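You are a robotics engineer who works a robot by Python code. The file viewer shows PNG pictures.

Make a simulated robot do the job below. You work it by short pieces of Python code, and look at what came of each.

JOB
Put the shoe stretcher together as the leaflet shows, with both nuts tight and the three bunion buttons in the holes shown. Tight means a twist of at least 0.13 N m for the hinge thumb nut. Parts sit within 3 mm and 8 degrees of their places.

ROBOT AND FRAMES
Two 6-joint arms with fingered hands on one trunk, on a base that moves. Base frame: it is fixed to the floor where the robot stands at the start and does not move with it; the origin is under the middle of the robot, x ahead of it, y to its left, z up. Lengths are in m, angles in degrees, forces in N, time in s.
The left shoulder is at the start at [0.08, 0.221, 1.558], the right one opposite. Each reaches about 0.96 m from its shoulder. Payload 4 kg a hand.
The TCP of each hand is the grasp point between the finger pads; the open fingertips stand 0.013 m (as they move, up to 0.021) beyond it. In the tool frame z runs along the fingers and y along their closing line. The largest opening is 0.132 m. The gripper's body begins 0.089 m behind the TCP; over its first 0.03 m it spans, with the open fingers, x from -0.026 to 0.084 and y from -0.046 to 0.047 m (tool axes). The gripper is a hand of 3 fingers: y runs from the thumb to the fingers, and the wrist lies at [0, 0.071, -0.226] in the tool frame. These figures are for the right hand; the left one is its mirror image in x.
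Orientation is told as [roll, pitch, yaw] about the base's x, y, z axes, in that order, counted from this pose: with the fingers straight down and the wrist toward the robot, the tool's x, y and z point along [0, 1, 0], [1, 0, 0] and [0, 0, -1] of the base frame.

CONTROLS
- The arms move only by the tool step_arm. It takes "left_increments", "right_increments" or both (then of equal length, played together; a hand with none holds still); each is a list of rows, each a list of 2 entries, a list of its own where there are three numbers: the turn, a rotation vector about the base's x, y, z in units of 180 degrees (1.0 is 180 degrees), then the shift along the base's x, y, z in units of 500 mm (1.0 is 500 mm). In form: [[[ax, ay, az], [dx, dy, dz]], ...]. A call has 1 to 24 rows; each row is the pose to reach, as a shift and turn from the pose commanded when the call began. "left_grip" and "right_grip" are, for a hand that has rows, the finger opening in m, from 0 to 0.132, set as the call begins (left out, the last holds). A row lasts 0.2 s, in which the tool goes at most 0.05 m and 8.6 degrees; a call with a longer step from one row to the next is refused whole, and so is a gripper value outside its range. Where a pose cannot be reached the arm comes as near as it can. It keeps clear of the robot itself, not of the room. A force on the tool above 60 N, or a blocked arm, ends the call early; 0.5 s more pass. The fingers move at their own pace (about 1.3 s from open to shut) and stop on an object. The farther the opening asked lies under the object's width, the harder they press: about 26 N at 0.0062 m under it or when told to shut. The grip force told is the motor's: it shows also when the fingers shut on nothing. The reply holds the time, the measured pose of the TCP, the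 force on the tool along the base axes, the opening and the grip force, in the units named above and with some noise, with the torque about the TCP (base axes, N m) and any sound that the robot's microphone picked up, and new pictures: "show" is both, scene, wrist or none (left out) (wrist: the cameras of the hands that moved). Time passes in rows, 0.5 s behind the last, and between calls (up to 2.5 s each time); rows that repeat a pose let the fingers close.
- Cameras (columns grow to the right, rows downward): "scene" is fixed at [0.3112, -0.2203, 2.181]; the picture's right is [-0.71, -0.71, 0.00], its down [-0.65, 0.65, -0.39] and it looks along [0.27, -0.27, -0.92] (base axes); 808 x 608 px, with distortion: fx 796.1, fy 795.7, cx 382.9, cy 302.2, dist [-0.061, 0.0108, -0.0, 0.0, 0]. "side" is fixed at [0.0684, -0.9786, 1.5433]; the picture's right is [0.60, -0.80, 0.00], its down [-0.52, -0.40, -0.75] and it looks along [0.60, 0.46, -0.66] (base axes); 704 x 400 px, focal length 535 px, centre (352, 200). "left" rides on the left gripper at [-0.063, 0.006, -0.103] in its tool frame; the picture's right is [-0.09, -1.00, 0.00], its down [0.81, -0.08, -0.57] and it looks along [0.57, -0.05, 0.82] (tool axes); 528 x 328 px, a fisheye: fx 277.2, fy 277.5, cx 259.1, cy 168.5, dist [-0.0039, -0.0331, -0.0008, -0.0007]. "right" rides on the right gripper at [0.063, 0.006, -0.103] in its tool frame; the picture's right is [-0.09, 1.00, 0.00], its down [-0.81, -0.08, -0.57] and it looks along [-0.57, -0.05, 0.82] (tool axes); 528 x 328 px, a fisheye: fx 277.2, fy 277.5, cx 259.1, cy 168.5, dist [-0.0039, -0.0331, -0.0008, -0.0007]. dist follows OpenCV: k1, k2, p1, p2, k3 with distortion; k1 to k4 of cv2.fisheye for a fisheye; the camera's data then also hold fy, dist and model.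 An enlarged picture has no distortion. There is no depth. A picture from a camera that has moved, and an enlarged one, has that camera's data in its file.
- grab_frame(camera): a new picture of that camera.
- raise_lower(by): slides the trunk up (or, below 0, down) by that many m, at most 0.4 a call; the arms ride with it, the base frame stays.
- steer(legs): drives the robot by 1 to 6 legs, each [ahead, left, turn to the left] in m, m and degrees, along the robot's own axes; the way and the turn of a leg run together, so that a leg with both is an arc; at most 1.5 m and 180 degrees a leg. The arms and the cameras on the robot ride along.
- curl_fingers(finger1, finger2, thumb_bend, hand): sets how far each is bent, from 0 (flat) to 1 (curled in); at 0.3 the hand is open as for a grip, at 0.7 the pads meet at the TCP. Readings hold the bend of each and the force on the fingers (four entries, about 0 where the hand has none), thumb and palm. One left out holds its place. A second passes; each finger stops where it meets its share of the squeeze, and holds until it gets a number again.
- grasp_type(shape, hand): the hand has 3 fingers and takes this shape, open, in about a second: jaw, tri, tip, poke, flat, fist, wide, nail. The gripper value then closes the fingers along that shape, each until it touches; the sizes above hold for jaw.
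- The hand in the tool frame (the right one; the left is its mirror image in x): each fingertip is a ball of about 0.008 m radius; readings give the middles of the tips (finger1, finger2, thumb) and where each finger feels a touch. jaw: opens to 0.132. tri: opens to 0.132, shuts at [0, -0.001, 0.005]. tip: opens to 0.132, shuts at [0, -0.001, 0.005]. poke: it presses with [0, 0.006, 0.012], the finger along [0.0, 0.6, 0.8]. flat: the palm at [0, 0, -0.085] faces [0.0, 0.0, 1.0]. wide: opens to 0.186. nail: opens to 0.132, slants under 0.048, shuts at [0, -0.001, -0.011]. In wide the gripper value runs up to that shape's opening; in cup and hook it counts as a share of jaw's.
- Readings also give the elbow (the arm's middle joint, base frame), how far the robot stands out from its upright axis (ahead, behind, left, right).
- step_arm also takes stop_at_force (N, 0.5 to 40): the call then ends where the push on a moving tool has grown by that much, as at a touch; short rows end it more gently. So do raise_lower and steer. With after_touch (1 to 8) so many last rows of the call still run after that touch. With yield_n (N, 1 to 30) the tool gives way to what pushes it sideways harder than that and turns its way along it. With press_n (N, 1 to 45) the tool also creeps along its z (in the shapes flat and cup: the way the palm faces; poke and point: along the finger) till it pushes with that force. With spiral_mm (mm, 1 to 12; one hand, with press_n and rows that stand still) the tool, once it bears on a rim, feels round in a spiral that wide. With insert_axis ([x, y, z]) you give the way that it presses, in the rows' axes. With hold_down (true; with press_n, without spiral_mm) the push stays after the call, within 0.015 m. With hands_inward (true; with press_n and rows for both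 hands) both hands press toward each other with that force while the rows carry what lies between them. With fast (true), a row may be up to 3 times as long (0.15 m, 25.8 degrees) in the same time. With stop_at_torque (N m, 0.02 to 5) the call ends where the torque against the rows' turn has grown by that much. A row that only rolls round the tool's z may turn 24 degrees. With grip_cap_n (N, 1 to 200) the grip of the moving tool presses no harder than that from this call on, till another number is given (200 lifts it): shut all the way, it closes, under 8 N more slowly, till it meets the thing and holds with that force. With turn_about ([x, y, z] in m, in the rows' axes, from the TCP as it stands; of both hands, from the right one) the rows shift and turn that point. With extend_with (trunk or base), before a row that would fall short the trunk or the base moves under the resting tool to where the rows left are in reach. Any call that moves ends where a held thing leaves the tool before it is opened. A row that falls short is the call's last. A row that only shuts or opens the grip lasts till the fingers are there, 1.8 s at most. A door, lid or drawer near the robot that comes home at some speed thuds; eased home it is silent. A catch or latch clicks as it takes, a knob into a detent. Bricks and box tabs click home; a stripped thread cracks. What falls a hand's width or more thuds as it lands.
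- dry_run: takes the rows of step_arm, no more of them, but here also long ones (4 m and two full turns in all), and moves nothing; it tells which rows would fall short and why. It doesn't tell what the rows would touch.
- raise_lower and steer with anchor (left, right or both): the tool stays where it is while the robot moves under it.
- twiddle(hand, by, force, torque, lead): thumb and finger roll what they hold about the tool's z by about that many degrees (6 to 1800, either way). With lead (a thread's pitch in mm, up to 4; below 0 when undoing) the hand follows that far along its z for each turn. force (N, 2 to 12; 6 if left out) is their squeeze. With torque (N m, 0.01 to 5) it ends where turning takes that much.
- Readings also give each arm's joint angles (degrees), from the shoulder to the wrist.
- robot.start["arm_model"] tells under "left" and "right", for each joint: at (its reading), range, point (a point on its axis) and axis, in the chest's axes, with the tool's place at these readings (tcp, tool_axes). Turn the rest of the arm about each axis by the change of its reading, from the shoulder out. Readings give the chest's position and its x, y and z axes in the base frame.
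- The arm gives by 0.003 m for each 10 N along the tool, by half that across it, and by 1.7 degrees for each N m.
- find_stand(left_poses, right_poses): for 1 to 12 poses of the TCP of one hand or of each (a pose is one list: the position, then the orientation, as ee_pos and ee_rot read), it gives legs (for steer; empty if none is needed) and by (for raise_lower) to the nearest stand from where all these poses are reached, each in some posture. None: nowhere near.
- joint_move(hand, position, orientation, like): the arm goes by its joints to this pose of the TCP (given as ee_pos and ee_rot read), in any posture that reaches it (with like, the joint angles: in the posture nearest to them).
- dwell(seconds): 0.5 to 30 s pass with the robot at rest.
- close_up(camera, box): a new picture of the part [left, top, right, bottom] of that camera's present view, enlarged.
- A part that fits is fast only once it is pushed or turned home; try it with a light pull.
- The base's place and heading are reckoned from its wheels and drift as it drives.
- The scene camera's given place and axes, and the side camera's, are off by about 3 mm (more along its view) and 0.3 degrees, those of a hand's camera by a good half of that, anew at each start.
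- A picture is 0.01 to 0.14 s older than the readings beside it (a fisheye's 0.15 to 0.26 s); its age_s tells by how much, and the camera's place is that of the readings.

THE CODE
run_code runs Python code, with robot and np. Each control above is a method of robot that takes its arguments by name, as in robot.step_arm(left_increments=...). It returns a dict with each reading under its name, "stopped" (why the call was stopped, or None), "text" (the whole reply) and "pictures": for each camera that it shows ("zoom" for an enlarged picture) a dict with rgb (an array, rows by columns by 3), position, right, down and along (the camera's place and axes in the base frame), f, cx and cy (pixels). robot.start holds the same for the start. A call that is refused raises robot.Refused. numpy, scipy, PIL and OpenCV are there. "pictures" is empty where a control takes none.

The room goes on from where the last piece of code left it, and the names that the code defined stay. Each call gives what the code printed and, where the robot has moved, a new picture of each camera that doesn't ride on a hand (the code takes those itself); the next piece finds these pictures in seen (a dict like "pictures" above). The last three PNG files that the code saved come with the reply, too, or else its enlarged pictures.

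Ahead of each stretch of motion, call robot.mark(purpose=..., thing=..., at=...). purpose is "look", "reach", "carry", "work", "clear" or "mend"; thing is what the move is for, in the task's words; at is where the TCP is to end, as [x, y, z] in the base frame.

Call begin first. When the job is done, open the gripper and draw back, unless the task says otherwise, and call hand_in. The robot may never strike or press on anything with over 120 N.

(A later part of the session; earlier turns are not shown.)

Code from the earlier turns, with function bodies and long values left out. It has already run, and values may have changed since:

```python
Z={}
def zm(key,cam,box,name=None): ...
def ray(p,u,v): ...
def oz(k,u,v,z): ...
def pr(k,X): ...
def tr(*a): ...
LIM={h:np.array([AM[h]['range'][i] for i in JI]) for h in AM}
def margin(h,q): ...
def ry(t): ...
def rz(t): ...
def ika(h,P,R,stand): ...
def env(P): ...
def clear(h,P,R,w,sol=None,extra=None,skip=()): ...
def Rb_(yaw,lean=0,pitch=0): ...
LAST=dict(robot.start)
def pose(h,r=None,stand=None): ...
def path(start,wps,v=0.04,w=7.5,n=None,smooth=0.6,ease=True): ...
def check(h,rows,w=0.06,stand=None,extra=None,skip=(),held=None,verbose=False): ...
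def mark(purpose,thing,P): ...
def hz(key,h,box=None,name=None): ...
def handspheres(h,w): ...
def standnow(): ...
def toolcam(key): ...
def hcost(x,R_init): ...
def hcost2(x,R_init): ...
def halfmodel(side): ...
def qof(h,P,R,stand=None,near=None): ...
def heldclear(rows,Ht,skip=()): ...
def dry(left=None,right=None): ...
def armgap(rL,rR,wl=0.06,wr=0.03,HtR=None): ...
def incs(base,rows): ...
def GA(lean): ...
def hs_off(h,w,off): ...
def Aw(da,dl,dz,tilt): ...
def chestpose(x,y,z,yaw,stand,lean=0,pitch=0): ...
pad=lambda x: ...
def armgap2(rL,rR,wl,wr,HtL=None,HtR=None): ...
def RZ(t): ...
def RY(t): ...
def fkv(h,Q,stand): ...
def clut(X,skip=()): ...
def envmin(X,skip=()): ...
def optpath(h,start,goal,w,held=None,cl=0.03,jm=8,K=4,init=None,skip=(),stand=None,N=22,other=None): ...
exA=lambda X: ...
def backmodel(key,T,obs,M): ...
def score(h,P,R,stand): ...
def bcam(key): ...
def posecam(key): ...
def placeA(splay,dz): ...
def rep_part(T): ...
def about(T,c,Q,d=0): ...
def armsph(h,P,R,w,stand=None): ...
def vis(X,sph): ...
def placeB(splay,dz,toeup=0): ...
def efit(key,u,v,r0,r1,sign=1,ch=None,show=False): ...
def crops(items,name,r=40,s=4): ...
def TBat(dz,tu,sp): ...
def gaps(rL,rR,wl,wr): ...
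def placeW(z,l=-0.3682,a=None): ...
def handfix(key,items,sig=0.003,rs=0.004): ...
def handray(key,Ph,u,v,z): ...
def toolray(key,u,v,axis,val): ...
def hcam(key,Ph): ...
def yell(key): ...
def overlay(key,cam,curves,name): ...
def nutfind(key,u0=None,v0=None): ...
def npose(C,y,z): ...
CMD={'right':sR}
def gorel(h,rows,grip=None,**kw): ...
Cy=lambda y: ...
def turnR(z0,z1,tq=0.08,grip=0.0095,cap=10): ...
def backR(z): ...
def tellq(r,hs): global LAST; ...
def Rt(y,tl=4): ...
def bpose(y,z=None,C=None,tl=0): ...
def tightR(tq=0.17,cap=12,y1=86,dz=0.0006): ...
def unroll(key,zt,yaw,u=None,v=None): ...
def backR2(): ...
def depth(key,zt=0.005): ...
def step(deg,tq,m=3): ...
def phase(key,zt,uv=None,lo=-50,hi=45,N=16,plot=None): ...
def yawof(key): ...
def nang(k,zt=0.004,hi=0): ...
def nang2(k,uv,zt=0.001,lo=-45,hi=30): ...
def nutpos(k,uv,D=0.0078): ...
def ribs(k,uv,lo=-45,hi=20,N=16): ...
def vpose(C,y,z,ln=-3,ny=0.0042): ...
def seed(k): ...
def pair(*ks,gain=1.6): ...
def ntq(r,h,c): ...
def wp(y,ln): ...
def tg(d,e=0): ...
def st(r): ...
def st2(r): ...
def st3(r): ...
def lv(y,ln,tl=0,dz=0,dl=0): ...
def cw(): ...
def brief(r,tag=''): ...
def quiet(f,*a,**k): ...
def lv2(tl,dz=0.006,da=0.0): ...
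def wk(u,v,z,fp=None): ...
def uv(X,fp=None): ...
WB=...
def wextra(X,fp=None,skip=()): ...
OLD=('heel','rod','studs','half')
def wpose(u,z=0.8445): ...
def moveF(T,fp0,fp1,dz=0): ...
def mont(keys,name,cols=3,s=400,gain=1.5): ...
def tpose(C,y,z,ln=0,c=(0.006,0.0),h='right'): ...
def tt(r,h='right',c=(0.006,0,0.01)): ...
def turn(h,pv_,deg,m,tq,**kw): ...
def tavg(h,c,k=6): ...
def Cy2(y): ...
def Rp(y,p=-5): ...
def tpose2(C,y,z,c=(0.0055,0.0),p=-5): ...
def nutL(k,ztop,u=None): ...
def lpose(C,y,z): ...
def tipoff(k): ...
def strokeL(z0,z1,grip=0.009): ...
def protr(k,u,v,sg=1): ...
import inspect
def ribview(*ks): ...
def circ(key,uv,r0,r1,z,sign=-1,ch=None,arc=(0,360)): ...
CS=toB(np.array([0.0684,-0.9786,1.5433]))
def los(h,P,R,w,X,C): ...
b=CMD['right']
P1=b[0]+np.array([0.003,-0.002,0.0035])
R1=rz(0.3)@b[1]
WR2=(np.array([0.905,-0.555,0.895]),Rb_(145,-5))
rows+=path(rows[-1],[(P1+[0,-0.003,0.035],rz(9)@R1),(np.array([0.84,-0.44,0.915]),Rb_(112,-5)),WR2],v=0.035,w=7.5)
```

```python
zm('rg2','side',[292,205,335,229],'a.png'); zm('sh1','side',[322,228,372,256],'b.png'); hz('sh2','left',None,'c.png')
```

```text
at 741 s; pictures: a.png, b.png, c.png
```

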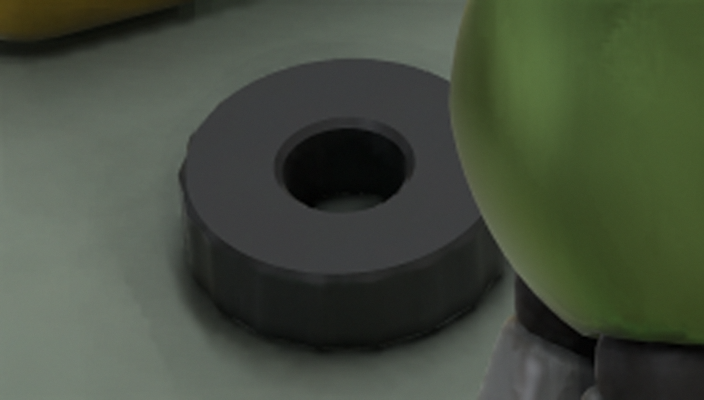

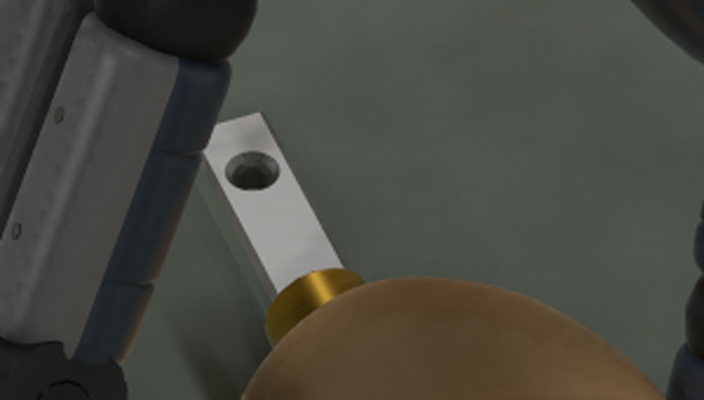

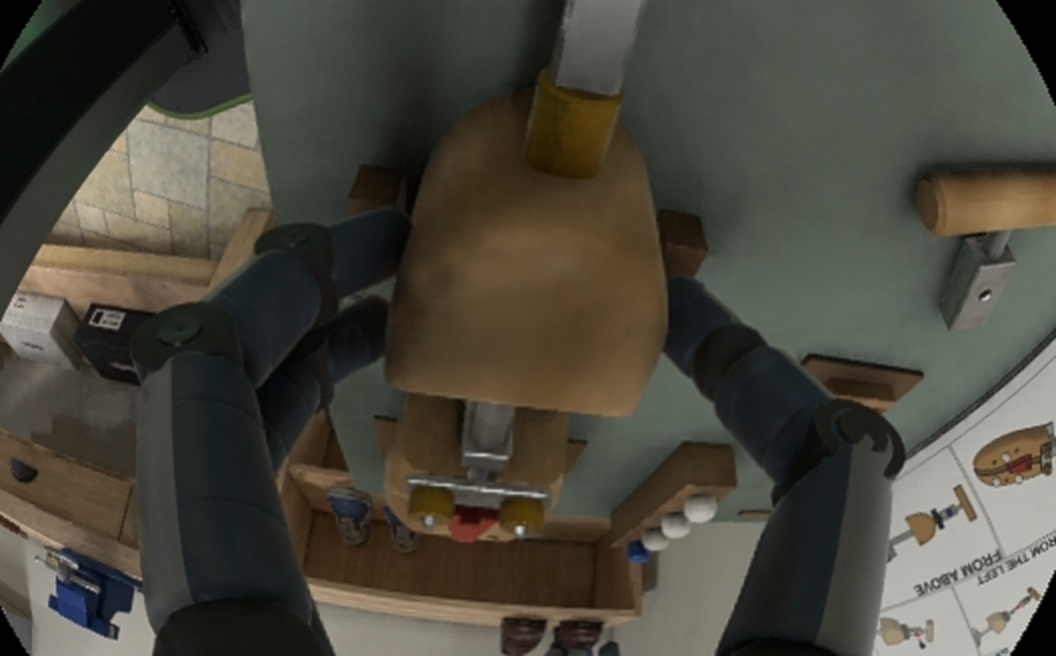

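```python
hz('sh3','left',[235,0,345,110],'a.png'); hz('sh4','left',[440,70,528,175],'b.png')
X,e=tr('rg1',386,297,'rg2',345,165); print(X,e)
for z in (0.8125,0.8135,0.8145,0.8155): print(z, oz('rg2',345,165,z), oz('rg1',386,297,z))
# thickness from side view: front edge of top (345,273) and bottom rib (322,350)
Xt=oz('rg2',340,273,X[2]); print(Xt)
for dz in (0.012,0.013,0.014,0.015): print(dz,pr('rg2',Xt-[0,0,dz]))
print([oz('sh1',u,v,0.8302) for u,v in [(252,171),(259,113),(344,268),(277,290),(203,150)]])
```

```text
[ 0.7814 -0.0443  0.8126] [0.06, 0.06]
0.8125 [ 0.7814 -0.0442  0.8125] [ 0.7815 -0.0443  0.8125]
0.8135 [ 0.7811 -0.0452  0.8135] [ 0.7812 -0.0443  0.8135]
0.8145 [ 0.7808 -0.0463  0.8145] [ 0.7809 -0.0443  0.8145]
0.8155 [ 0.7805 -0.0473  0.8155] [ 0.7807 -0.0443  0.8155]
[ 0.7743 -0.0628  0.8126]
0.012 [[344.754  342.7954]]
0.013 [[345.147  348.5654]]
0.014 [[345.5396 354.3283]]
0.015 [[345.9316 360.0841]]
[array([ 0.7998, -0.1473,  0.8302]), array([ 0.8046, -0.1375,  0.8302]), array([ 0.8045, -0.1685,  0.8302]), array([ 0.7949, -0.1689,  0.8302]), array([ 0.7951, -0.1412,  0.8302])]
at 741 s; pictures: a.png, b.png
```

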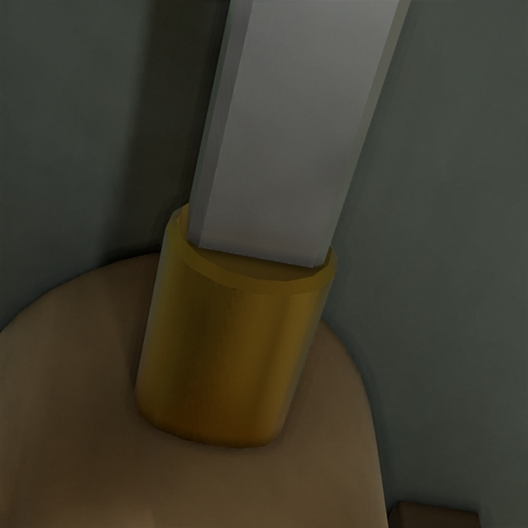

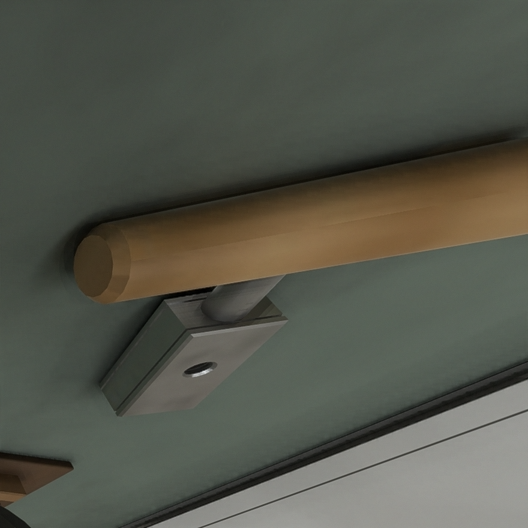

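```python
def hray(k,u,v):
    P,R=pose(Z[k]['cam'],Z[k]['r']); o,d=ray(toolcam(k),u,v); return P+R@o,R@d
def hz_(k,u,v,z): o,d=hray(k,u,v); return o+d*(z-o[2])/d[2]
for uvv in [(165,235),(135,395),(337,262),(283,435)]: print(hz_('sh3',*uvv,0.8257))
print('shank top corners',[hz_('sh3',*p,0.829) for p in [(200,247),(313,266),(245,0),(397,0)]])
print('bush top end',hz_('sh3',245,293,0.833),'bush top at heel',hz_('sh3',207,444,0.833))
circ('rg1',(386,297),58,70,0.8119,sign=1,arc=(20,160));
```

```text
[ 0.7919 -0.1697  0.8257]
[ 0.7919 -0.1854  0.8257]
[ 0.8065 -0.1693  0.8257]
[ 0.8069 -0.1872  0.8257]
shank top corners [array([ 0.7946, -0.1683,  0.829 ]), array([ 0.8039, -0.1682,  0.829 ]), array([ 0.794 , -0.1513,  0.829 ]), array([ 0.8039, -0.1496,  0.829 ])]
bush top end [ 0.7985 -0.1692  0.833 ] bush top at heel [ 0.7987 -0.184   0.833 ]
rg1 centre [ 0.7812 -0.0443] D 16.36 mm res 0.01
at 741 s; pictures: none, as the robot has not moved
```

```python
tt(LAST,'left'); tt(LAST,'right'); print(LAST['left_gripper_width'],LAST['right_gripper_width'])
RC=np.array([0.7814,-0.0443,0.8066])
yc=0.0276; zc=0.0105
phi=np.degrees(np.arctan2(0.012,2*yc))
def ringgrip(az,eps,hc=0.8095,ph=None):
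    "az: 0 palm to -l, 90 palm to -a; eps: elevation"
    ph=phi if ph is None else ph
    Rg=rz(-az)@Rb_(180,-(90-eps)); R=Rg@rz(ph)
    return np.r_[RC[:2],hc]-R@np.array([0.006,0,zc]),R
P,R=ringgrip(55,28); print(P,R)
for nm,p in (('f2',(0.012,yc,zc)),('th',(0,-yc,zc)),('f1',(-0.012,yc,zc)),('cam',(-0.063,0.006,-0.103))): print(nm,P+R@np.array(p))
for az in (30,45,60,75,90):
  for eps in (22,28,35):
    P,R=ringgrip(az,eps); s=ika('left',P,R,standnow())
    if not s: print(az,eps,'far'); continue
    print(az,eps,s[0][0].round(),'m %.0f'%margin('left',s[0][0]),clear('left',P,R,0.05,s[0],wextra,OLD+('ring','table','bench')))
print(LAST['left_joint angles'])
```

```text
tips [[-11.5, 31.5, 4.0], [12.1, 37.1, 4.6], [-0.2, -35.8, 4.5]] touch [[-9.7, 27.3, 5.9], [11.6, 32.2, 4.8], [0.6, -30.8, 4.1]] bend [0.56, 0.53, 0.53] T -0.039
  tips [[11.7, 23.4, 5.0], [-12.4, 23.7, 5.2], [0.1, -24.3, 3.2]] touch [[9.6, 9.5, 13.7], None, [1.7, -7.1, 10.4]] bend [0.61, 0.61, 0.61] T -0.016
0.0546 0.0304
[ 0.7768 -0.0491  0.8196] [[-0.4976 -0.4788  0.7233]
 [-0.0891  0.8577  0.5064]
 [-0.8628  0.1876 -0.4695]]
f2 [ 0.7652 -0.0212  0.8095]
th [ 0.7976 -0.0674  0.8095]
f1 [ 0.7771 -0.019   0.8302]
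cam [ 0.7308 -0.0905  0.9234]
30 22 [ -43.   -1.   56.  -97.  -35. -147.] m 25 (0.0054, 'w_rod', 24)
30 28 [ -41.   -4.   63.  -85.  -30. -158.] m 14 (0.0081, 'w_rod', 25)
30 35 [ -38.   -6.   70.  -66.  -25. -174.] m -2 (0.0116, 'w_rod', 25)
45 22 [ -36.   -8.   63. -122.  -18. -134.] m 38 (0.0109, 'w_rod', 25)
45 28 [ -33.  -10.   69.  -98.  -11. -156.] m 16 (0.011, 'w_rod', 25)
45 35 [-30. -11.  75. -32.  -9. 141.] m 31 (0.0123, 'w_rod', 25)
60 22 [-23. -12.  67. 136. -15. -46.] m 28 (0.0286, 'w_rod', 25)
60 28 [-21. -13.  72.  96. -13.  -4.] m 53 (0.0276, 'w_rod', 25)
60 35 [-19. -14.  77.  63. -19.  33.] m 52 (0.0267, 'w_rod', 25)
75 22 [ -8. -12.  67.  95. -38. -22.] m 54 (0.0415, 'w_rod', 26)
75 28 [ -7. -13.  72.  82. -38.  -4.] m 53 (0.0412, 'w_rod', 26)
75 35 [ -7. -13.  77.  68. -41.  13.] m 53 (0.0408, 'w_rod', 26)
90 22 [  5.  -8.  63.  80. -60. -22.] m 55 (0.0522, 'w_rod', 27)
90 28 [  4.  -9.  68.  72. -60. -10.] m 55 (0.0519, 'w_rod', 27)
90 35 [  2.  -9.  73.  64. -62.   3.] m 53 (0.0515, 'w_rod', 27)
[-30.7, 1.4, 0.0, 78.3, 10.4, -37.9, -164.8]
at 741 s; pictures: none, as the robot has not moved
```

```python
zc=0.0045
print(LIM['left'])
AX=np.array([0.7997,0,0.8257])
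def ringplace(l,eps,pit,off=0.003):
    "ring centre at l; grip line lies off toward +l of the ring's mid-plane"
    R=ry(pit)@Rb_(180,eps)@rz(phi); return np.array([AX[0],l+off,AX[2]])-R@np.array([0.006,0,zc]),R
for eps in (15,22,28,35):
  for pit in (-25,-15,0,15,25):
    o=[]
    for l in (-0.12,-0.177):
        P,R=ringplace(l,eps,pit); s=ika('left',P,R,standnow()); o.append((s[0][0].round(),round(margin('left',s[0][0])),round(margin('left',s[1][0]))))
    print(eps,pit,o,'free finger z %.4f'%(P+R@np.array([-0.012,0.022,zc]))[2])
```

```text
[[-107.  107.]
 [ -66.  124.]
 [   2.  147.]
 [-164.  164.]
 [-115.  115.]
 [-172.  172.]]
15 -25 [(array([-12.,  -7.,  78.,  80., -28.,  98.]), 59, 59), (array([-23.,  -8.,  78.,  80., -17., 102.]), 58, 58)] free finger z 0.8130
15 -15 [(array([-13.,  -4.,  79.,  55., -32., 125.]), 47, 39), (array([-23.,  -5.,  79.,  46., -25., 138.]), 34, 30)] free finger z 0.8156
15 0 [(array([-14.,   3.,  76.,  35., -44., 148.]), 24, 19), (array([-23.,   2.,  76.,  29., -40., 159.]), 13, 13)] free finger z 0.8199
15 15 [(array([-15.,  12.,  66.,  27., -56., 159.]), 13, 11), (array([-22.,  12.,  66.,  24., -53., 167.]), 5, 8)] free finger z 0.8247
15 25 [(array([-15.,  20.,  54.,  24., -61., 163.]), 9, 8), (array([-22.,  19.,  55.,  22., -59., 170.]), 2, 6)] free finger z 0.8279
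22 -25 [(array([ -7.,  -5.,  74.,  86., -37.,  94.]), 61, 61), (array([-18.,  -6.,  75.,  90., -27.,  95.]), 60, 60)] free finger z 0.8107
22 -15 [(array([ -9.,  -2.,  75.,  66., -38., 117.]), 55, 50), (array([-18.,  -4.,  76.,  63., -30., 125.]), 47, 47)] free finger z 0.8131
22 0 [(array([-10.,   4.,  72.,  46., -47., 142.]), 30, 30), (array([-19.,   3.,  73.,  41., -41., 150.]), 22, 25)] free finger z 0.8174
22 15 [(array([-12.,  13.,  63.,  35., -56., 155.]), 17, 19), (array([-19.,  12.,  64.,  32., -53., 163.]), 9, 16)] free finger z 0.8222
22 25 [(array([-12.,  20.,  52.,  31., -61., 160.]), 12, 15), (array([-19.,  19.,  53.,  30., -58., 167.]), 5, 14)] free finger z 0.8256
28 -25 [(array([ -4.,  -3.,  69.,  90., -44.,  93.]), 63, 63), (array([-14.,  -4.,  71.,  94., -35.,  92.]), 62, 62)] free finger z 0.8088
28 -15 [(array([ -5.,  -0.,  71.,  74., -44., 113.]), 59, 58), (array([-15.,  -2.,  72.,  74., -36., 117.]), 55, 58)] free finger z 0.8110
28 0 [(array([ -7.,   6.,  68.,  54., -49., 137.]), 35, 38), (array([-16.,   4.,  70.,  51., -43., 144.]), 28, 35)] free finger z 0.8152
28 15 [(array([ -9.,  14.,  59.,  42., -57., 152.]), 20, 26), (array([-16.,  12.,  61.,  40., -53., 159.]), 13, 24)] free finger z 0.8202
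28 25 [(array([-10.,  21.,  48.,  37., -61., 158.]), 14, 21), (array([-17.,  19.,  51.,  36., -58., 164.]), 8, 20)] free finger z 0.8237
35 -25 [(array([ -1.,   1.,  62.,  94., -53.,  91.]), 60, 60), (array([-10.,  -1.,  64.,  99., -44.,  90.]), 62, 62)] free finger z 0.8067
35 -15 [(array([ -2.,   3.,  64.,  81., -51., 108.]), 62, 62), (array([-11.,   1.,  66.,  83., -42., 111.]), 61, 64)] free finger z 0.8088
35 0 [(array([ -4.,   8.,  62.,  63., -53., 131.]), 41, 47), (array([-12.,   6.,  65.,  62., -46., 136.]), 36, 46)] free finger z 0.8129
35 15 [(array([ -6.,  16.,  54.,  50., -58., 147.]), 25, 34), (array([-13.,  13.,  57.,  49., -53., 153.]), 19, 33)] free finger z 0.8179
35 25 [(array([ -7.,  23.,  43.,  45., -61., 154.]), 18, 29), (array([-14.,  20.,  47.,  45., -57., 160.]), 12, 29)] free finger z 0.8216
at 741 s; pictures: none, as the robot has not moved
```

```python
print(WB)
P,R=ringgrip(75,28); S=handspheres('left',0.05); X=P+S[:,:3]@R.T
print({k:(round(float((d-S[:,3]).min()),4),int((d-S[:,3]).argmin())) for k,d in env(X).items()})
zm('ty1','scene',[290,350,380,440],'a.png')
```

```text
{'w_heel': ([-0.15, -0.0325, 0.79], [-0.094, 0.0325, 0.856]), 'w_rod': ([-0.201, -0.007, 0.79], [0.0, 0.007, 0.833]), 'w_boss': ([-0.028, -0.008, 0.79], [-0.013, 0.008, 0.838]), 'w_link': ([-0.012, -0.03, 0.79], [0.012, 0.03, 0.8425]), 'w_half0': ([-0.012, -0.04, 0.79], [0.03, 0.04, 0.839]), 'w_half1': ([0.03, -0.046, 0.79], [0.1, 0.046, 0.835]), 'w_half2': ([0.1, -0.036, 0.79], [0.141, 0.036, 0.83]), 'w_wedge': ([0.031, -0.014, 0.79], [0.079, 0.014, 0.8415]), 'w_nutF': ([-0.009, 0.009, 0.79], [0.009, 0.027, 0.856]), 'w_studN': ([-0.003, -0.021, 0.79], [0.003, -0.015, 0.856]), 'w_nutN': ([-0.009, -0.027, 0.79], [0.009, -0.009, 0.856])}
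{'shoe': (0.158, 22), 'stand': (0.1451, 22), 'leaf': (0.2532, 28), 'leaf2': (0.3703, 22), 'wall': (0.46, 28), 'table': (0.0008, 28), 'switch': (0.568, 7)}
at 741 s; pictures: a.png
```

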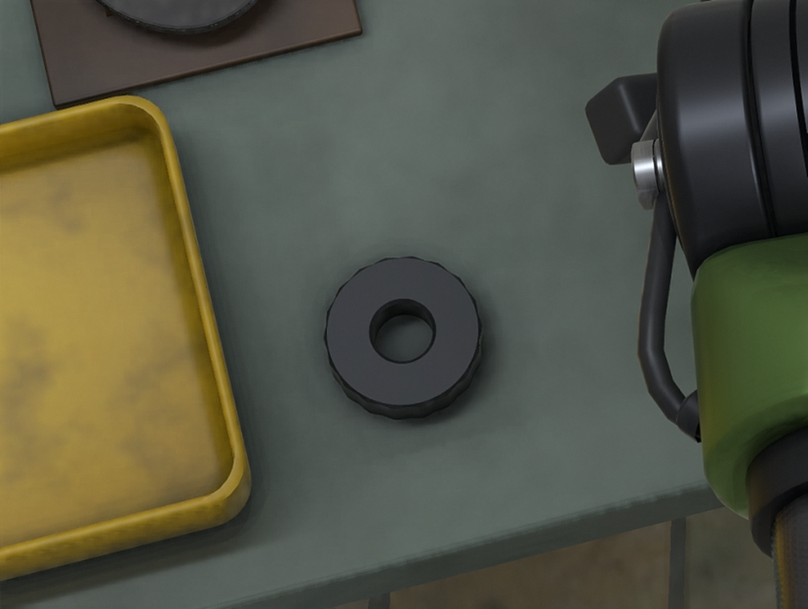

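```python
print([oz('ty1',u,v,0.823).round(4) for u,v in [(243,460),(205,290),(168,125),(205,502)]])
def ex2(X): return {**wextra(X),**clut(X,OLD+('ring',))}
for az in (60,65,70,75,80):
  for eps in (22,28):
    P,R=ringgrip(az,eps); s=ika('left',P,R,standnow()); S=handspheres('left',0.052); X=P+S[:,:3]@R.T; E={**env(X),**ex2(X)}
    print(az,eps,s[0][0].round(),{k:(round(float((E[k]-S[:,3]).min()),4),int((E[k]-S[:,3]).argmin())) for k in ('tray','w_rod','table')}, ((E['table']-S[:,3])[17:]*1000).round(1))
```

```text
[array([0.7554, 0.0039, 0.823 ]), array([0.8025, 0.0035, 0.823 ]), array([0.8495, 0.0032, 0.823 ]), array([0.747 , 0.0158, 0.823 ])]
60 22 [-22. -11.  65. 134. -16. -45.] {'tray': (0.0089, 16), 'w_rod': (0.026, 25), 'table': (0.0006, 28)} [57.  49.7 44.  33.3 29.1 24.8 33.3 23.2 13.   5.3  2.9  0.6]
60 28 [-21. -12.  71.  98. -14.  -5.] {'tray': (0.0084, 14), 'w_rod': (0.0253, 25), 'table': (0.0006, 28)} [63.8 55.5 47.8 34.3 29.  23.7 42.3 30.3 18.2  7.6  4.1  0.6]
65 22 [-17. -12.  66. 115. -22. -31.] {'tray': (0.0058, 14), 'w_rod': (0.0319, 25), 'table': (0.0006, 28)} [57.3 49.7 44.  33.3 29.1 24.8 33.4 23.2 13.   5.3  2.9  0.6]
65 28 [-16. -13.  71.  91. -22.  -3.] {'tray': (0.0052, 14), 'w_rod': (0.031, 25), 'table': (0.0006, 28)} [64.  55.5 47.8 34.3 29.  23.7 42.3 30.3 18.2  7.6  4.1  0.6]
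70 22 [-12. -12.  66. 104. -30. -25.] {'tray': (0.0027, 14), 'w_rod': (0.0371, 26), 'table': (0.0006, 28)} [57.5 49.7 44.  33.3 29.1 24.8 34.1 23.2 13.   5.3  2.9  0.6]
70 28 [-12. -12.  71.  86. -30.  -4.] {'tray': (0.0023, 14), 'w_rod': (0.037, 25), 'table': (0.0006, 28)} [64.  55.5 47.8 34.3 29.  23.7 42.5 30.3 18.2  7.6  4.1  0.6]
75 22 [ -8. -11.  65.  96. -38. -22.] {'tray': (-0.0, 14), 'w_rod': (0.0395, 26), 'table': (0.0006, 28)} [57.5 49.6 44.  33.3 29.1 24.8 35.1 23.2 13.   5.3  2.9  0.6]
75 28 [ -7. -12.  70.  82. -38.  -5.] {'tray': (-0.0004, 14), 'w_rod': (0.0394, 26), 'table': (0.0006, 28)} [64.  55.5 47.8 34.3 29.  23.7 43.  30.3 18.2  7.6  4.1  0.6]
80 22 [ -3. -10.  64.  90. -45. -21.] {'tray': (-0.0025, 14), 'w_rod': (0.0424, 26), 'table': (0.0006, 28)} [57.4 49.6 44.  33.3 29.1 24.8 36.4 23.2 13.   5.3  2.9  0.6]
80 28 [ -3. -11.  70.  79. -46.  -7.] {'tray': (-0.0028, 14), 'w_rod': (0.0422, 26), 'table': (0.0006, 28)} [63.9 55.5 47.8 34.3 29.  23.7 43.8 30.3 18.2  7.6  4.1  0.6]
at 741 s; pictures: none, as the robot has not moved
```

```python
AZ,EPS=65,28
GP=ringgrip(AZ,EPS,hc=0.8095); PRE=(GP[0]-GP[1][:,2]*0.018+np.array([0,0,0.022]),GP[1])
b=CMD['left']; up=-b[1][:,2]
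L1=(b[0]+up*0.055,b[1])
rowsA=[b,b]+path(b,[L1],v=0.025,n=3)
wp=optpath('left',L1,PRE,0.06,cl=0.025,jm=8,skip=('ring',))
rowsB=path(L1,wp,v=0.04,w=7.8,smooth=0.4)
check('left',rowsB,0.06,extra=ex2,verbose=True)
```

```text
opt cost 11.3 minclear(mid) 0.025 column 0.138
0 [ 0.7989 -0.2052  0.89  ] [ -27.   -0.   89.   12.  -47. -163.] 9 (0.0195, 'w_heel', 22) [ 0.39 -0.09  1.15]
1 [ 0.801  -0.2121  0.8948] [ -26.   -0.   89.   14.  -46. -158.] 14 (0.0241, 'w_heel', 28) [ 0.39 -0.09  1.15]
2 [ 0.8037 -0.2184  0.9004] [ -25.   -1.   89.   16.  -46. -152.] 20 (0.0287, 'w_heel', 28) [ 0.38 -0.09  1.15]
3 [ 0.8066 -0.2239  0.9064] [ -25.   -1.   89.   18.  -45. -147.] 25 (0.0333, 'w_heel', 28) [ 0.38 -0.08  1.15]
4 [ 0.8095 -0.2286  0.9124] [ -24.   -2.   89.   20.  -44. -141.] 31 (0.0377, 'w_heel', 28) [ 0.38 -0.08  1.15]
5 [ 0.8122 -0.2325  0.918 ] [ -23.   -2.   88.   22.  -43. -136.] 36 (0.0414, 'w_heel', 28) [ 0.37 -0.08  1.15]
6 [ 0.8143 -0.2356  0.923 ] [ -22.   -3.   88.   24.  -42. -130.] 42 (0.0441, 'w_heel', 28) [ 0.37 -0.08  1.15]
7 [ 0.8159 -0.2379  0.9271] [ -22.   -3.   88.   26.  -41. -125.] 47 (0.0456, 'w_heel', 28) [ 0.37 -0.08  1.14]
8 [ 0.817  -0.2391  0.9305] [ -21.   -4.   87.   28.  -40. -120.] 52 (0.0462, 'w_heel', 28) [ 0.36 -0.08  1.14]
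9 [ 0.8179 -0.2394  0.9332] [ -21.   -5.   86.   30.  -39. -114.] 58 (0.0461, 'w_heel', 28) [ 0.36 -0.08  1.14]
10 [ 0.8186 -0.2385  0.9355] [ -21.   -6.   86.   32.  -39. -109.] 60 (0.0444, 'w_heel', 26) [ 0.35 -0.08  1.14]
11 [ 0.8193 -0.2364  0.9374] [ -20.   -6.   85.   34.  -38. -104.] 60 (0.0418, 'w_heel', 26) [ 0.35 -0.08  1.14]
12 [ 0.82   -0.2331  0.9391] [-20.  -7.  85.  36. -37. -98.] 59 (0.0395, 'w_heel', 26) [ 0.34 -0.08  1.14]
13 [ 0.8208 -0.2288  0.9408] [-20.  -8.  84.  39. -36. -93.] 58 (0.0373, 'w_heel', 25) [ 0.34 -0.08  1.14]
14 [ 0.8216 -0.2233  0.9423] [-20.  -9.  84.  41. -35. -88.] 57 (0.0343, 'w_heel', 25) [ 0.33 -0.08  1.15]
15 [ 0.8224 -0.2167  0.9437] [-20.  -9.  84.  43. -34. -82.] 57 (0.032, 'w_heel', 25) [ 0.33 -0.08  1.15]
16 [ 0.8231 -0.2091  0.9446] [-20. -10.  84.  45. -34. -77.] 56 (0.0303, 'w_heel', 25) [ 0.32 -0.08  1.15]
17 [ 0.8236 -0.2005  0.9451] [-20. -11.  83.  47. -33. -72.] 55 (0.029, 'w_heel', 25) [ 0.32 -0.08  1.15]
18 [ 0.8236 -0.1911  0.9448] [-20. -12.  83.  49. -32. -66.] 54 (0.0283, 'w_heel', 25) [ 0.31 -0.08  1.15]
19 [ 0.8233 -0.1808  0.9438] [-20. -12.  83.  51. -31. -61.] 54 (0.028, 'w_heel', 25) [ 0.31 -0.08  1.15]
20 [ 0.8224 -0.1699  0.9418] [-20. -13.  83.  53. -31. -55.] 53 (0.0282, 'w_heel', 25) [ 0.3  -0.08  1.15]
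21 [ 0.8209 -0.1584  0.9389] [-19. -14.  83.  55. -30. -50.] 52 (0.0288, 'w_heel', 25) [ 0.3  -0.08  1.15]
22 [ 0.8188 -0.1467  0.9349] [-19. -14.  83.  58. -29. -44.] 52 (0.0298, 'w_heel', 25) [ 0.29 -0.08  1.15]
23 [ 0.8161 -0.1348  0.93  ] [-19. -15.  83.  60. -28. -39.] 51 (0.0312, 'w_heel', 25) [ 0.29 -0.08  1.15]
24 [ 0.8128 -0.123   0.924 ] [-19. -16.  83.  62. -28. -33.] 50 (0.0332, 'w_heel', 25) [ 0.29 -0.08  1.15]
25 [ 0.8089 -0.1114  0.9171] [-19. -16.  83.  64. -27. -28.] 50 (0.0356, 'w_heel', 25) [ 0.28 -0.08  1.15]
26 [ 0.8046 -0.1004  0.9092] [-19. -16.  83.  66. -26. -23.] 50 (0.0364, 'w_rod', 26) [ 0.28 -0.08  1.15]
27 [ 0.7997 -0.09    0.9005] [-19. -17.  83.  68. -25. -17.] 49 (0.0333, 'w_rod', 26) [ 0.28 -0.09  1.15]
28 [ 0.7944 -0.0804  0.8911] [-19. -17.  83.  70. -24. -12.] 49 (0.0311, 'w_rod', 26) [ 0.28 -0.09  1.15]
29 [ 0.7885 -0.0719  0.8811] [-18. -17.  82.  72. -24.  -6.] 49 (0.0302, 'w_rod', 26) [ 0.28 -0.09  1.15]
30 [ 0.782  -0.0644  0.8706] [-18. -17.  82.  74. -23.  -1.] 49 (0.0306, 'w_rod', 26) [ 0.28 -0.09  1.15]
31 [ 0.775  -0.0583  0.8598] [-18. -18.  82.  76. -22.   5.] 48 (0.0322, 'tray', 16) [ 0.28 -0.09  1.15]
32 [ 0.7695 -0.0545  0.8516] [-18. -18.  81.  78. -21.   9.] 48 (0.0219, 'tray', 16) [ 0.27 -0.09  1.15]
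33 [ 0.7664 -0.0527  0.8472] [-18. -18.  81.  78. -21.  11.] 48 (0.017, 'tray', 16) [ 0.27 -0.09  1.15]
left 34 rows; margin 9, min elbow 81, max dq 6, clearance (0.017, 'tray', 16, 33) end q [-18. -18.  81.  78. -21.  11.]
at 741 s; pictures: none, as the robot has not moved
```

```python
src=inspect.getsource(optpath).replace('def optpath(h,start,goal,w,','def optpath2(h,start,goal,w,br=(0,0),').replace("q0=qof(h,*start,stand);q1=qof(h,*goal,stand)","q0=ika(h,*start,stand)[br[0]][0];q1=ika(h,*goal,stand)[br[1]][0]")
exec(src)
for az in (62,66,70):
  for eps in (32,35,38):
    P,R=ringgrip(az,eps); s=ika('left',P,R,standnow()); S=handspheres('left',0.052); X=P+S[:,:3]@R.T; E={**env(X),**ex2(X)}
    print(az,eps,s[1][0].round(),{k:(round(float((E[k]-S[:,3]).min()),4),int((E[k]-S[:,3]).argmin())) for k in ('tray','w_rod')})
AZ,EPS=66,35
GP=ringgrip(AZ,EPS,hc=0.8095); PRE=(GP[0]-GP[1][:,2]*0.018+np.array([0,0,0.022]),GP[1])
wp=optpath2('left',L1,PRE,0.06,br=(0,1),cl=0.025,jm=8,skip=('ring',))
rowsB=path(L1,wp,v=0.04,w=7.8,smooth=0.4)
check('left',rowsB,0.06,extra=ex2,verbose=True)
dry(left=rowsA[2:]+rowsB)
```

```text
62 32 [ -18.  -13.   74. -103.   19. -164.] {'tray': (0.0067, 14), 'w_rod': (0.0269, 25)}
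62 35 [ -17.  -13.   76. -113.   22. -153.] {'tray': (0.0063, 14), 'w_rod': (0.0265, 25)}
62 38 [ -16.  -12.   77. -120.   25. -144.] {'tray': (0.0059, 14), 'w_rod': (0.0263, 25)}
66 32 [ -15.  -13.   74. -103.   26. -168.] {'tray': (0.0042, 14), 'w_rod': (0.0314, 25)}
66 35 [ -14.  -13.   76. -111.   28. -159.] {'tray': (0.0039, 14), 'w_rod': (0.0309, 25)}
66 38 [ -14.  -12.   77. -118.   31. -151.] {'tray': (0.0036, 14), 'w_rod': (0.0305, 25)}
70 32 [ -11.  -13.   74. -104.   32. -171.] {'tray': (0.002, 14), 'w_rod': (0.0361, 25)}
70 35 [ -11.  -12.   76. -111.   34. -163.] {'tray': (0.0017, 14), 'w_rod': (0.0355, 25)}
70 38 [ -11.  -12.   77. -116.   36. -156.] {'tray': (0.0014, 14), 'w_rod': (0.0349, 25)}
opt cost 3.6 minclear(mid) 0.024 column 0.135
0 [ 0.8006 -0.1929  0.8943] [ -29.   -1.   91.    7.  -47. -165.] 7 (0.022, 'w_heel', 22) [ 0.38 -0.09  1.15]
1 [ 0.8053 -0.1774  0.9047] [ -30.   -3.   95.   -1.  -45. -164.] 8 (0.0341, 'w_heel', 22) [ 0.37 -0.09  1.15]
2 [ 0.8095 -0.1619  0.9089] [ -31.   -4.   96.   -9.  -41. -162.] 10 (0.0356, 'w_heel', 16) [ 0.36 -0.08  1.14]
3 [ 0.8124 -0.1478  0.9059] [ -32.   -6.   96.  -16.  -36. -161.] 11 (0.0369, 'w_heel', 16) [ 0.35 -0.08  1.14]
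4 [ 0.8137 -0.1361  0.899 ] [ -33.   -8.   94.  -23.  -30. -161.] 11 (0.0416, 'w_rod', 16) [ 0.34 -0.08  1.14]
5 [ 0.8135 -0.1266  0.8912] [ -33.   -9.   92.  -30.  -23. -160.] 12 (0.0317, 'w_rod', 16) [ 0.33 -0.08  1.15]
6 [ 0.8121 -0.1182  0.8837] [ -33.  -10.   90.  -38.  -17. -159.] 13 (0.028, 'w_rod', 16) [ 0.32 -0.08  1.15]
7 [ 0.8098 -0.1095  0.8776] [ -32.  -12.   88.  -46.  -10. -158.] 14 (0.0329, 'w_rod', 16) [ 0.31 -0.08  1.15]
8 [ 0.8064 -0.1     0.8726] [ -31.  -13.   86.  -54.   -4. -157.] 15 (0.0397, 'table', 16) [ 0.31 -0.07  1.15]
9 [ 0.8017 -0.0908  0.8681] [ -28.  -14.   85.  -69.    2. -150.] 22 (0.0358, 'table', 16) [ 0.3  -0.08  1.15]
10 [ 0.7959 -0.083   0.864 ] [ -26.  -15.   84.  -76.    7. -151.] 21 (0.0333, 'table', 16) [ 0.29 -0.08  1.15]
11 [ 0.7899 -0.0766  0.8608] [ -24.  -15.   84.  -84.   11. -151.] 21 (0.0324, 'table', 16) [ 0.29 -0.08  1.15]
12 [ 0.7846 -0.0712  0.8584] [ -22.  -16.   84.  -93.   16. -150.] 22 (0.0329, 'table', 16) [ 0.28 -0.08  1.15]
13 [ 0.78   -0.0661  0.8565] [ -20.  -17.   84. -102.   20. -149.] 23 (0.0329, 'tray', 16) [ 0.28 -0.08  1.15]
14 [ 0.7752 -0.0603  0.8539] [ -18.  -17.   85. -110.   24. -149.] 23 (0.0259, 'tray', 16) [ 0.28 -0.09  1.15]
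15 [ 0.7708 -0.0549  0.851 ] [ -16.  -17.   85. -117.   28. -148.] 24 (0.0203, 'tray', 16) [ 0.28 -0.09  1.15]
16 [ 0.7682 -0.0516  0.8492] [ -15.  -17.   86. -120.   29. -148.] 24 (0.0174, 'tray', 16) [ 0.28 -0.09  1.15]
left 17 rows; margin 7, min elbow 84, max dq 15, clearance (0.0174, 'tray', 16, 16) end q [ -15.  -17.   86. -120.   29. -148.]
every row is in reach
at 741 s; pictures: scene, side
```

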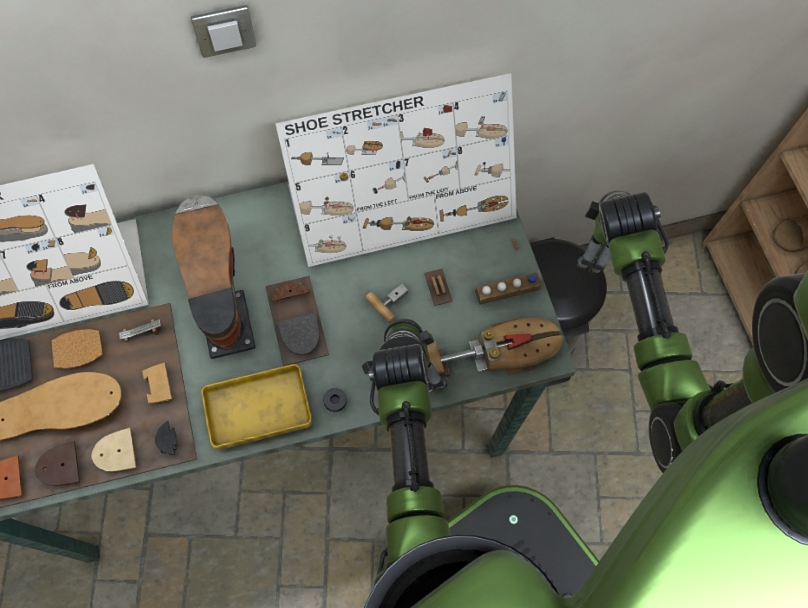

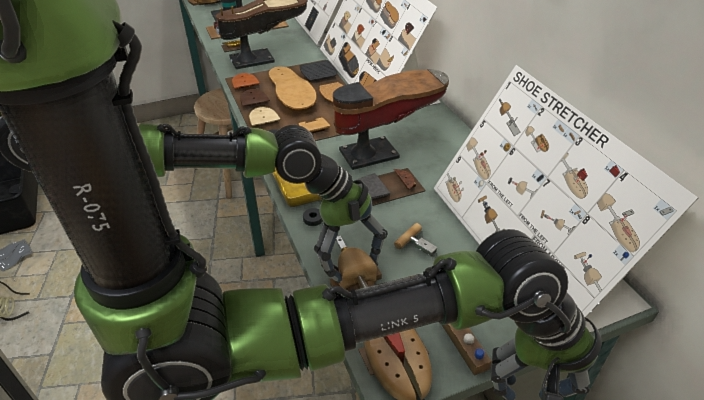

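```python
AZ,EPS=64,35
GP=ringgrip(AZ,EPS,hc=0.8095); PRE=(GP[0]-GP[1][:,2]*0.014+np.array([0,0,0.018]),GP[1])
wp=optpath2('left',L1,PRE,0.06,br=(0,1),cl=0.025,jm=8,skip=('ring',))
rowsB=path(L1,wp,v=0.04,w=7.5,smooth=0.4)
check('left',rowsB,0.06,extra=ex2)
for pit in (0,8): print(pit,[ika('left',*ringplace(l,EPS,pit),standnow())[1][0].round() for l in (-0.12,-0.177)])
if dry(left=rowsA[2:]+rowsB):
    mark('clear','heel block',L1[0]); r=gorel('left',rowsA,0.085)
    hz('sh5','left',None,'a.png'); hz('sh6','left',[200,0,340,140],'b.png')
    if not r['stopped']:
        mark('reach','black ring',PRE[0]); r=gorel('left',rowsB,0.052); tt(r,'left')
        hz('rg3','left',None,'c.png')
```

```text
opt cost 3.4 minclear(mid) 0.023 column 0.137
left 18 rows; margin 5, min elbow 84, max dq 323, clearance (0.0129, 'tray', 16, 17) end q [ -17.  -16.   84. -120.   26. -146.]
0 [array([  -4.,    8.,   62., -117.,   53.,  -49.]), array([ -12.,    6.,   65., -118.,   46.,  -44.])]
8 [array([  -5.,   12.,   59., -124.,   55.,  -39.]), array([ -13.,    9.,   61., -126.,   50.,  -33.])]
every row is in reach
left t=743.2 [ 0.7967 -0.2004  0.8873] yaw -176.4 lean 20.1 pitch 0.3 F [ 0.1  0.2 -0.1] M [-0.   -0.01  0.  ] w 0.0831 g 0.1 ff [0.1, 0.0, 0.0, 0.1, 0.1, 0.0] q [-27.9, -0.9, 0.0, 89.7, 11.2, -47.5, -166.1]
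  > left joints allow a turn about the tool's z of: [0.0, -130.0]
  > stops so far: 1, the hardest at 66 N
left t=747.2 [ 0.7708 -0.0525  0.8429] yaw 108.7 lean -31.7 pitch -47.4 F [-0.3 -0.5 -0.8] M [-0.01 -0.03  0.02] w 0.0514 g 0.1 ff [0.0, 0.0, 0.0, 0.0, 0.1, 0.1] q [-16.7, -17.0, 0.0, 84.2, -120.0, 26.1, -146.5]
  > left joints allow a turn about the tool's z of: [40.0, -10.0]
  > stops so far: 1, the hardest at 66 N
  tips [[-11.6, 34.3, 6.2], [11.8, 33.9, 4.5], [-0.7, -34.8, 3.9]] touch [] bend [0.54, 0.55, 0.54] T 0.021
at 747 s; pictures: scene, side, a.png, b.png, c.png
```

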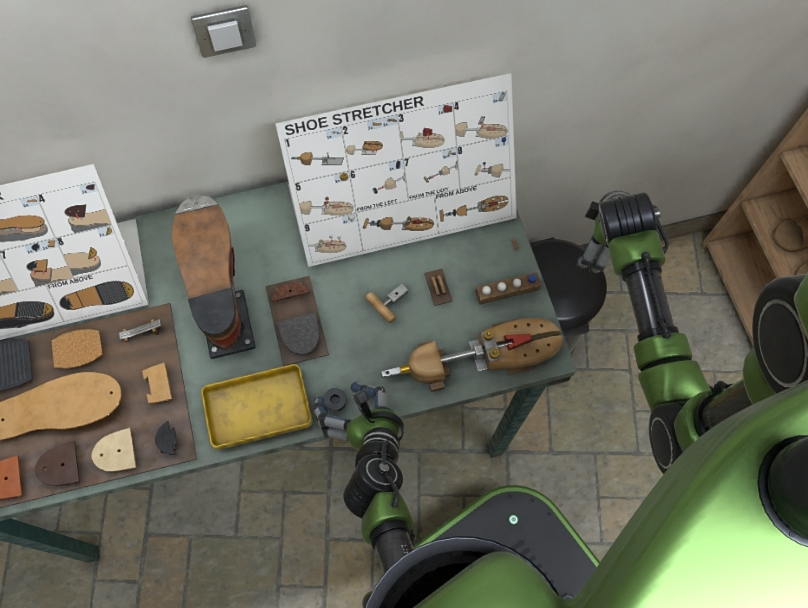

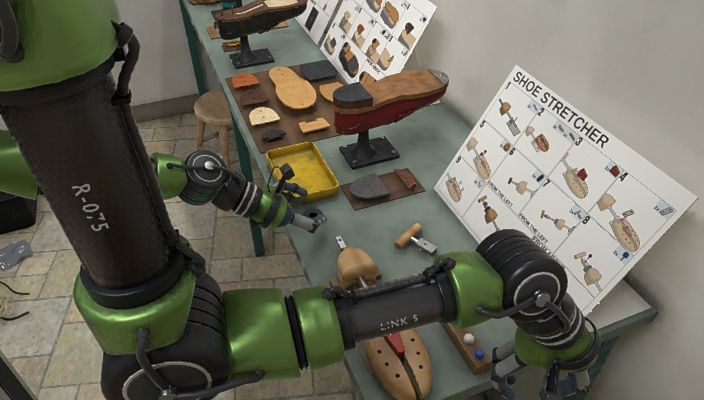

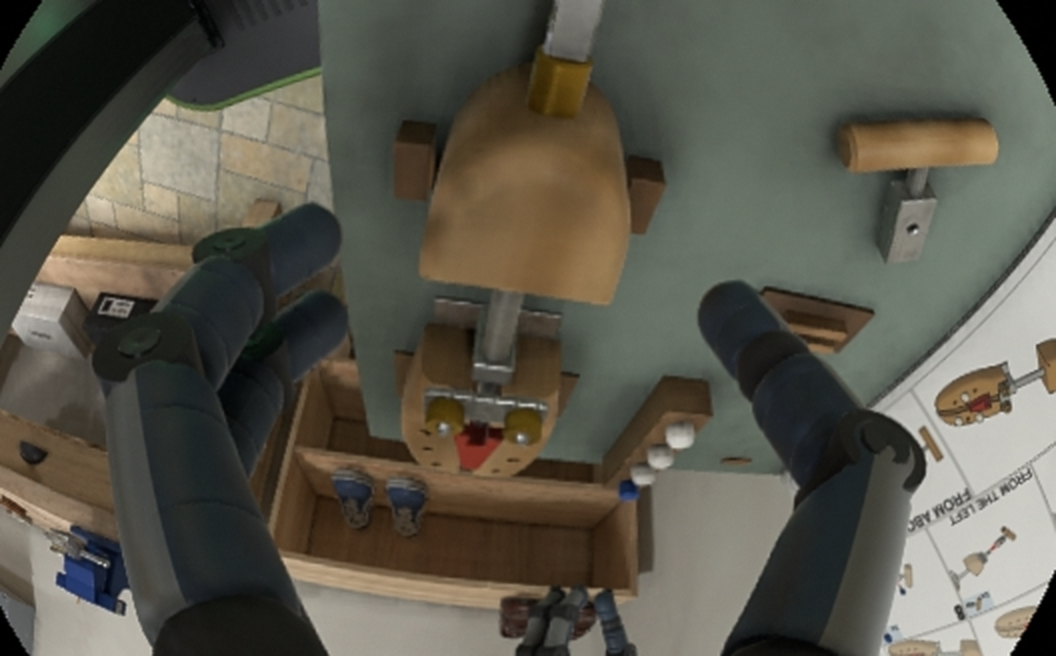

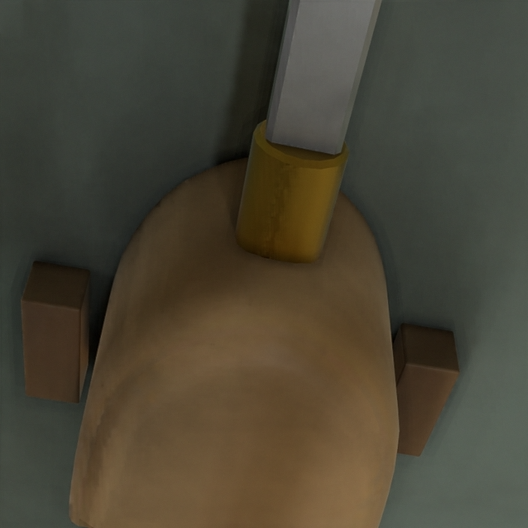

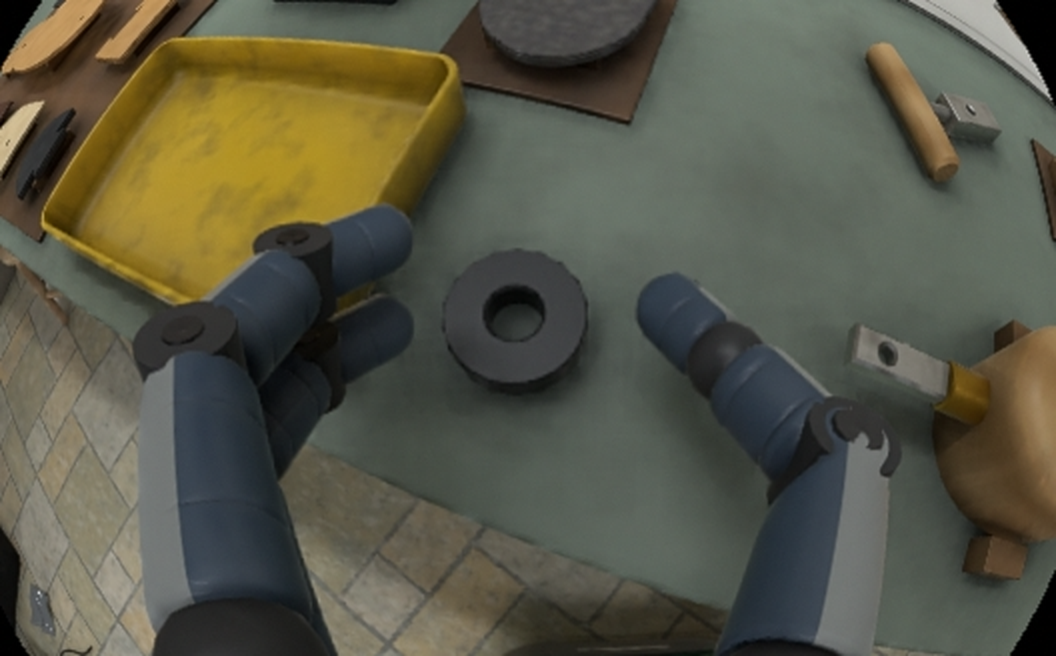

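```python
zm('sh7','scene',[372,350,424,389],'a.png'); zm('sh8','side',[322,228,372,256],'b.png'); hz('rg4','left',[208,110,308,210],'c.png')
```

```text
at 747 s; pictures: a.png, b.png, c.png
```

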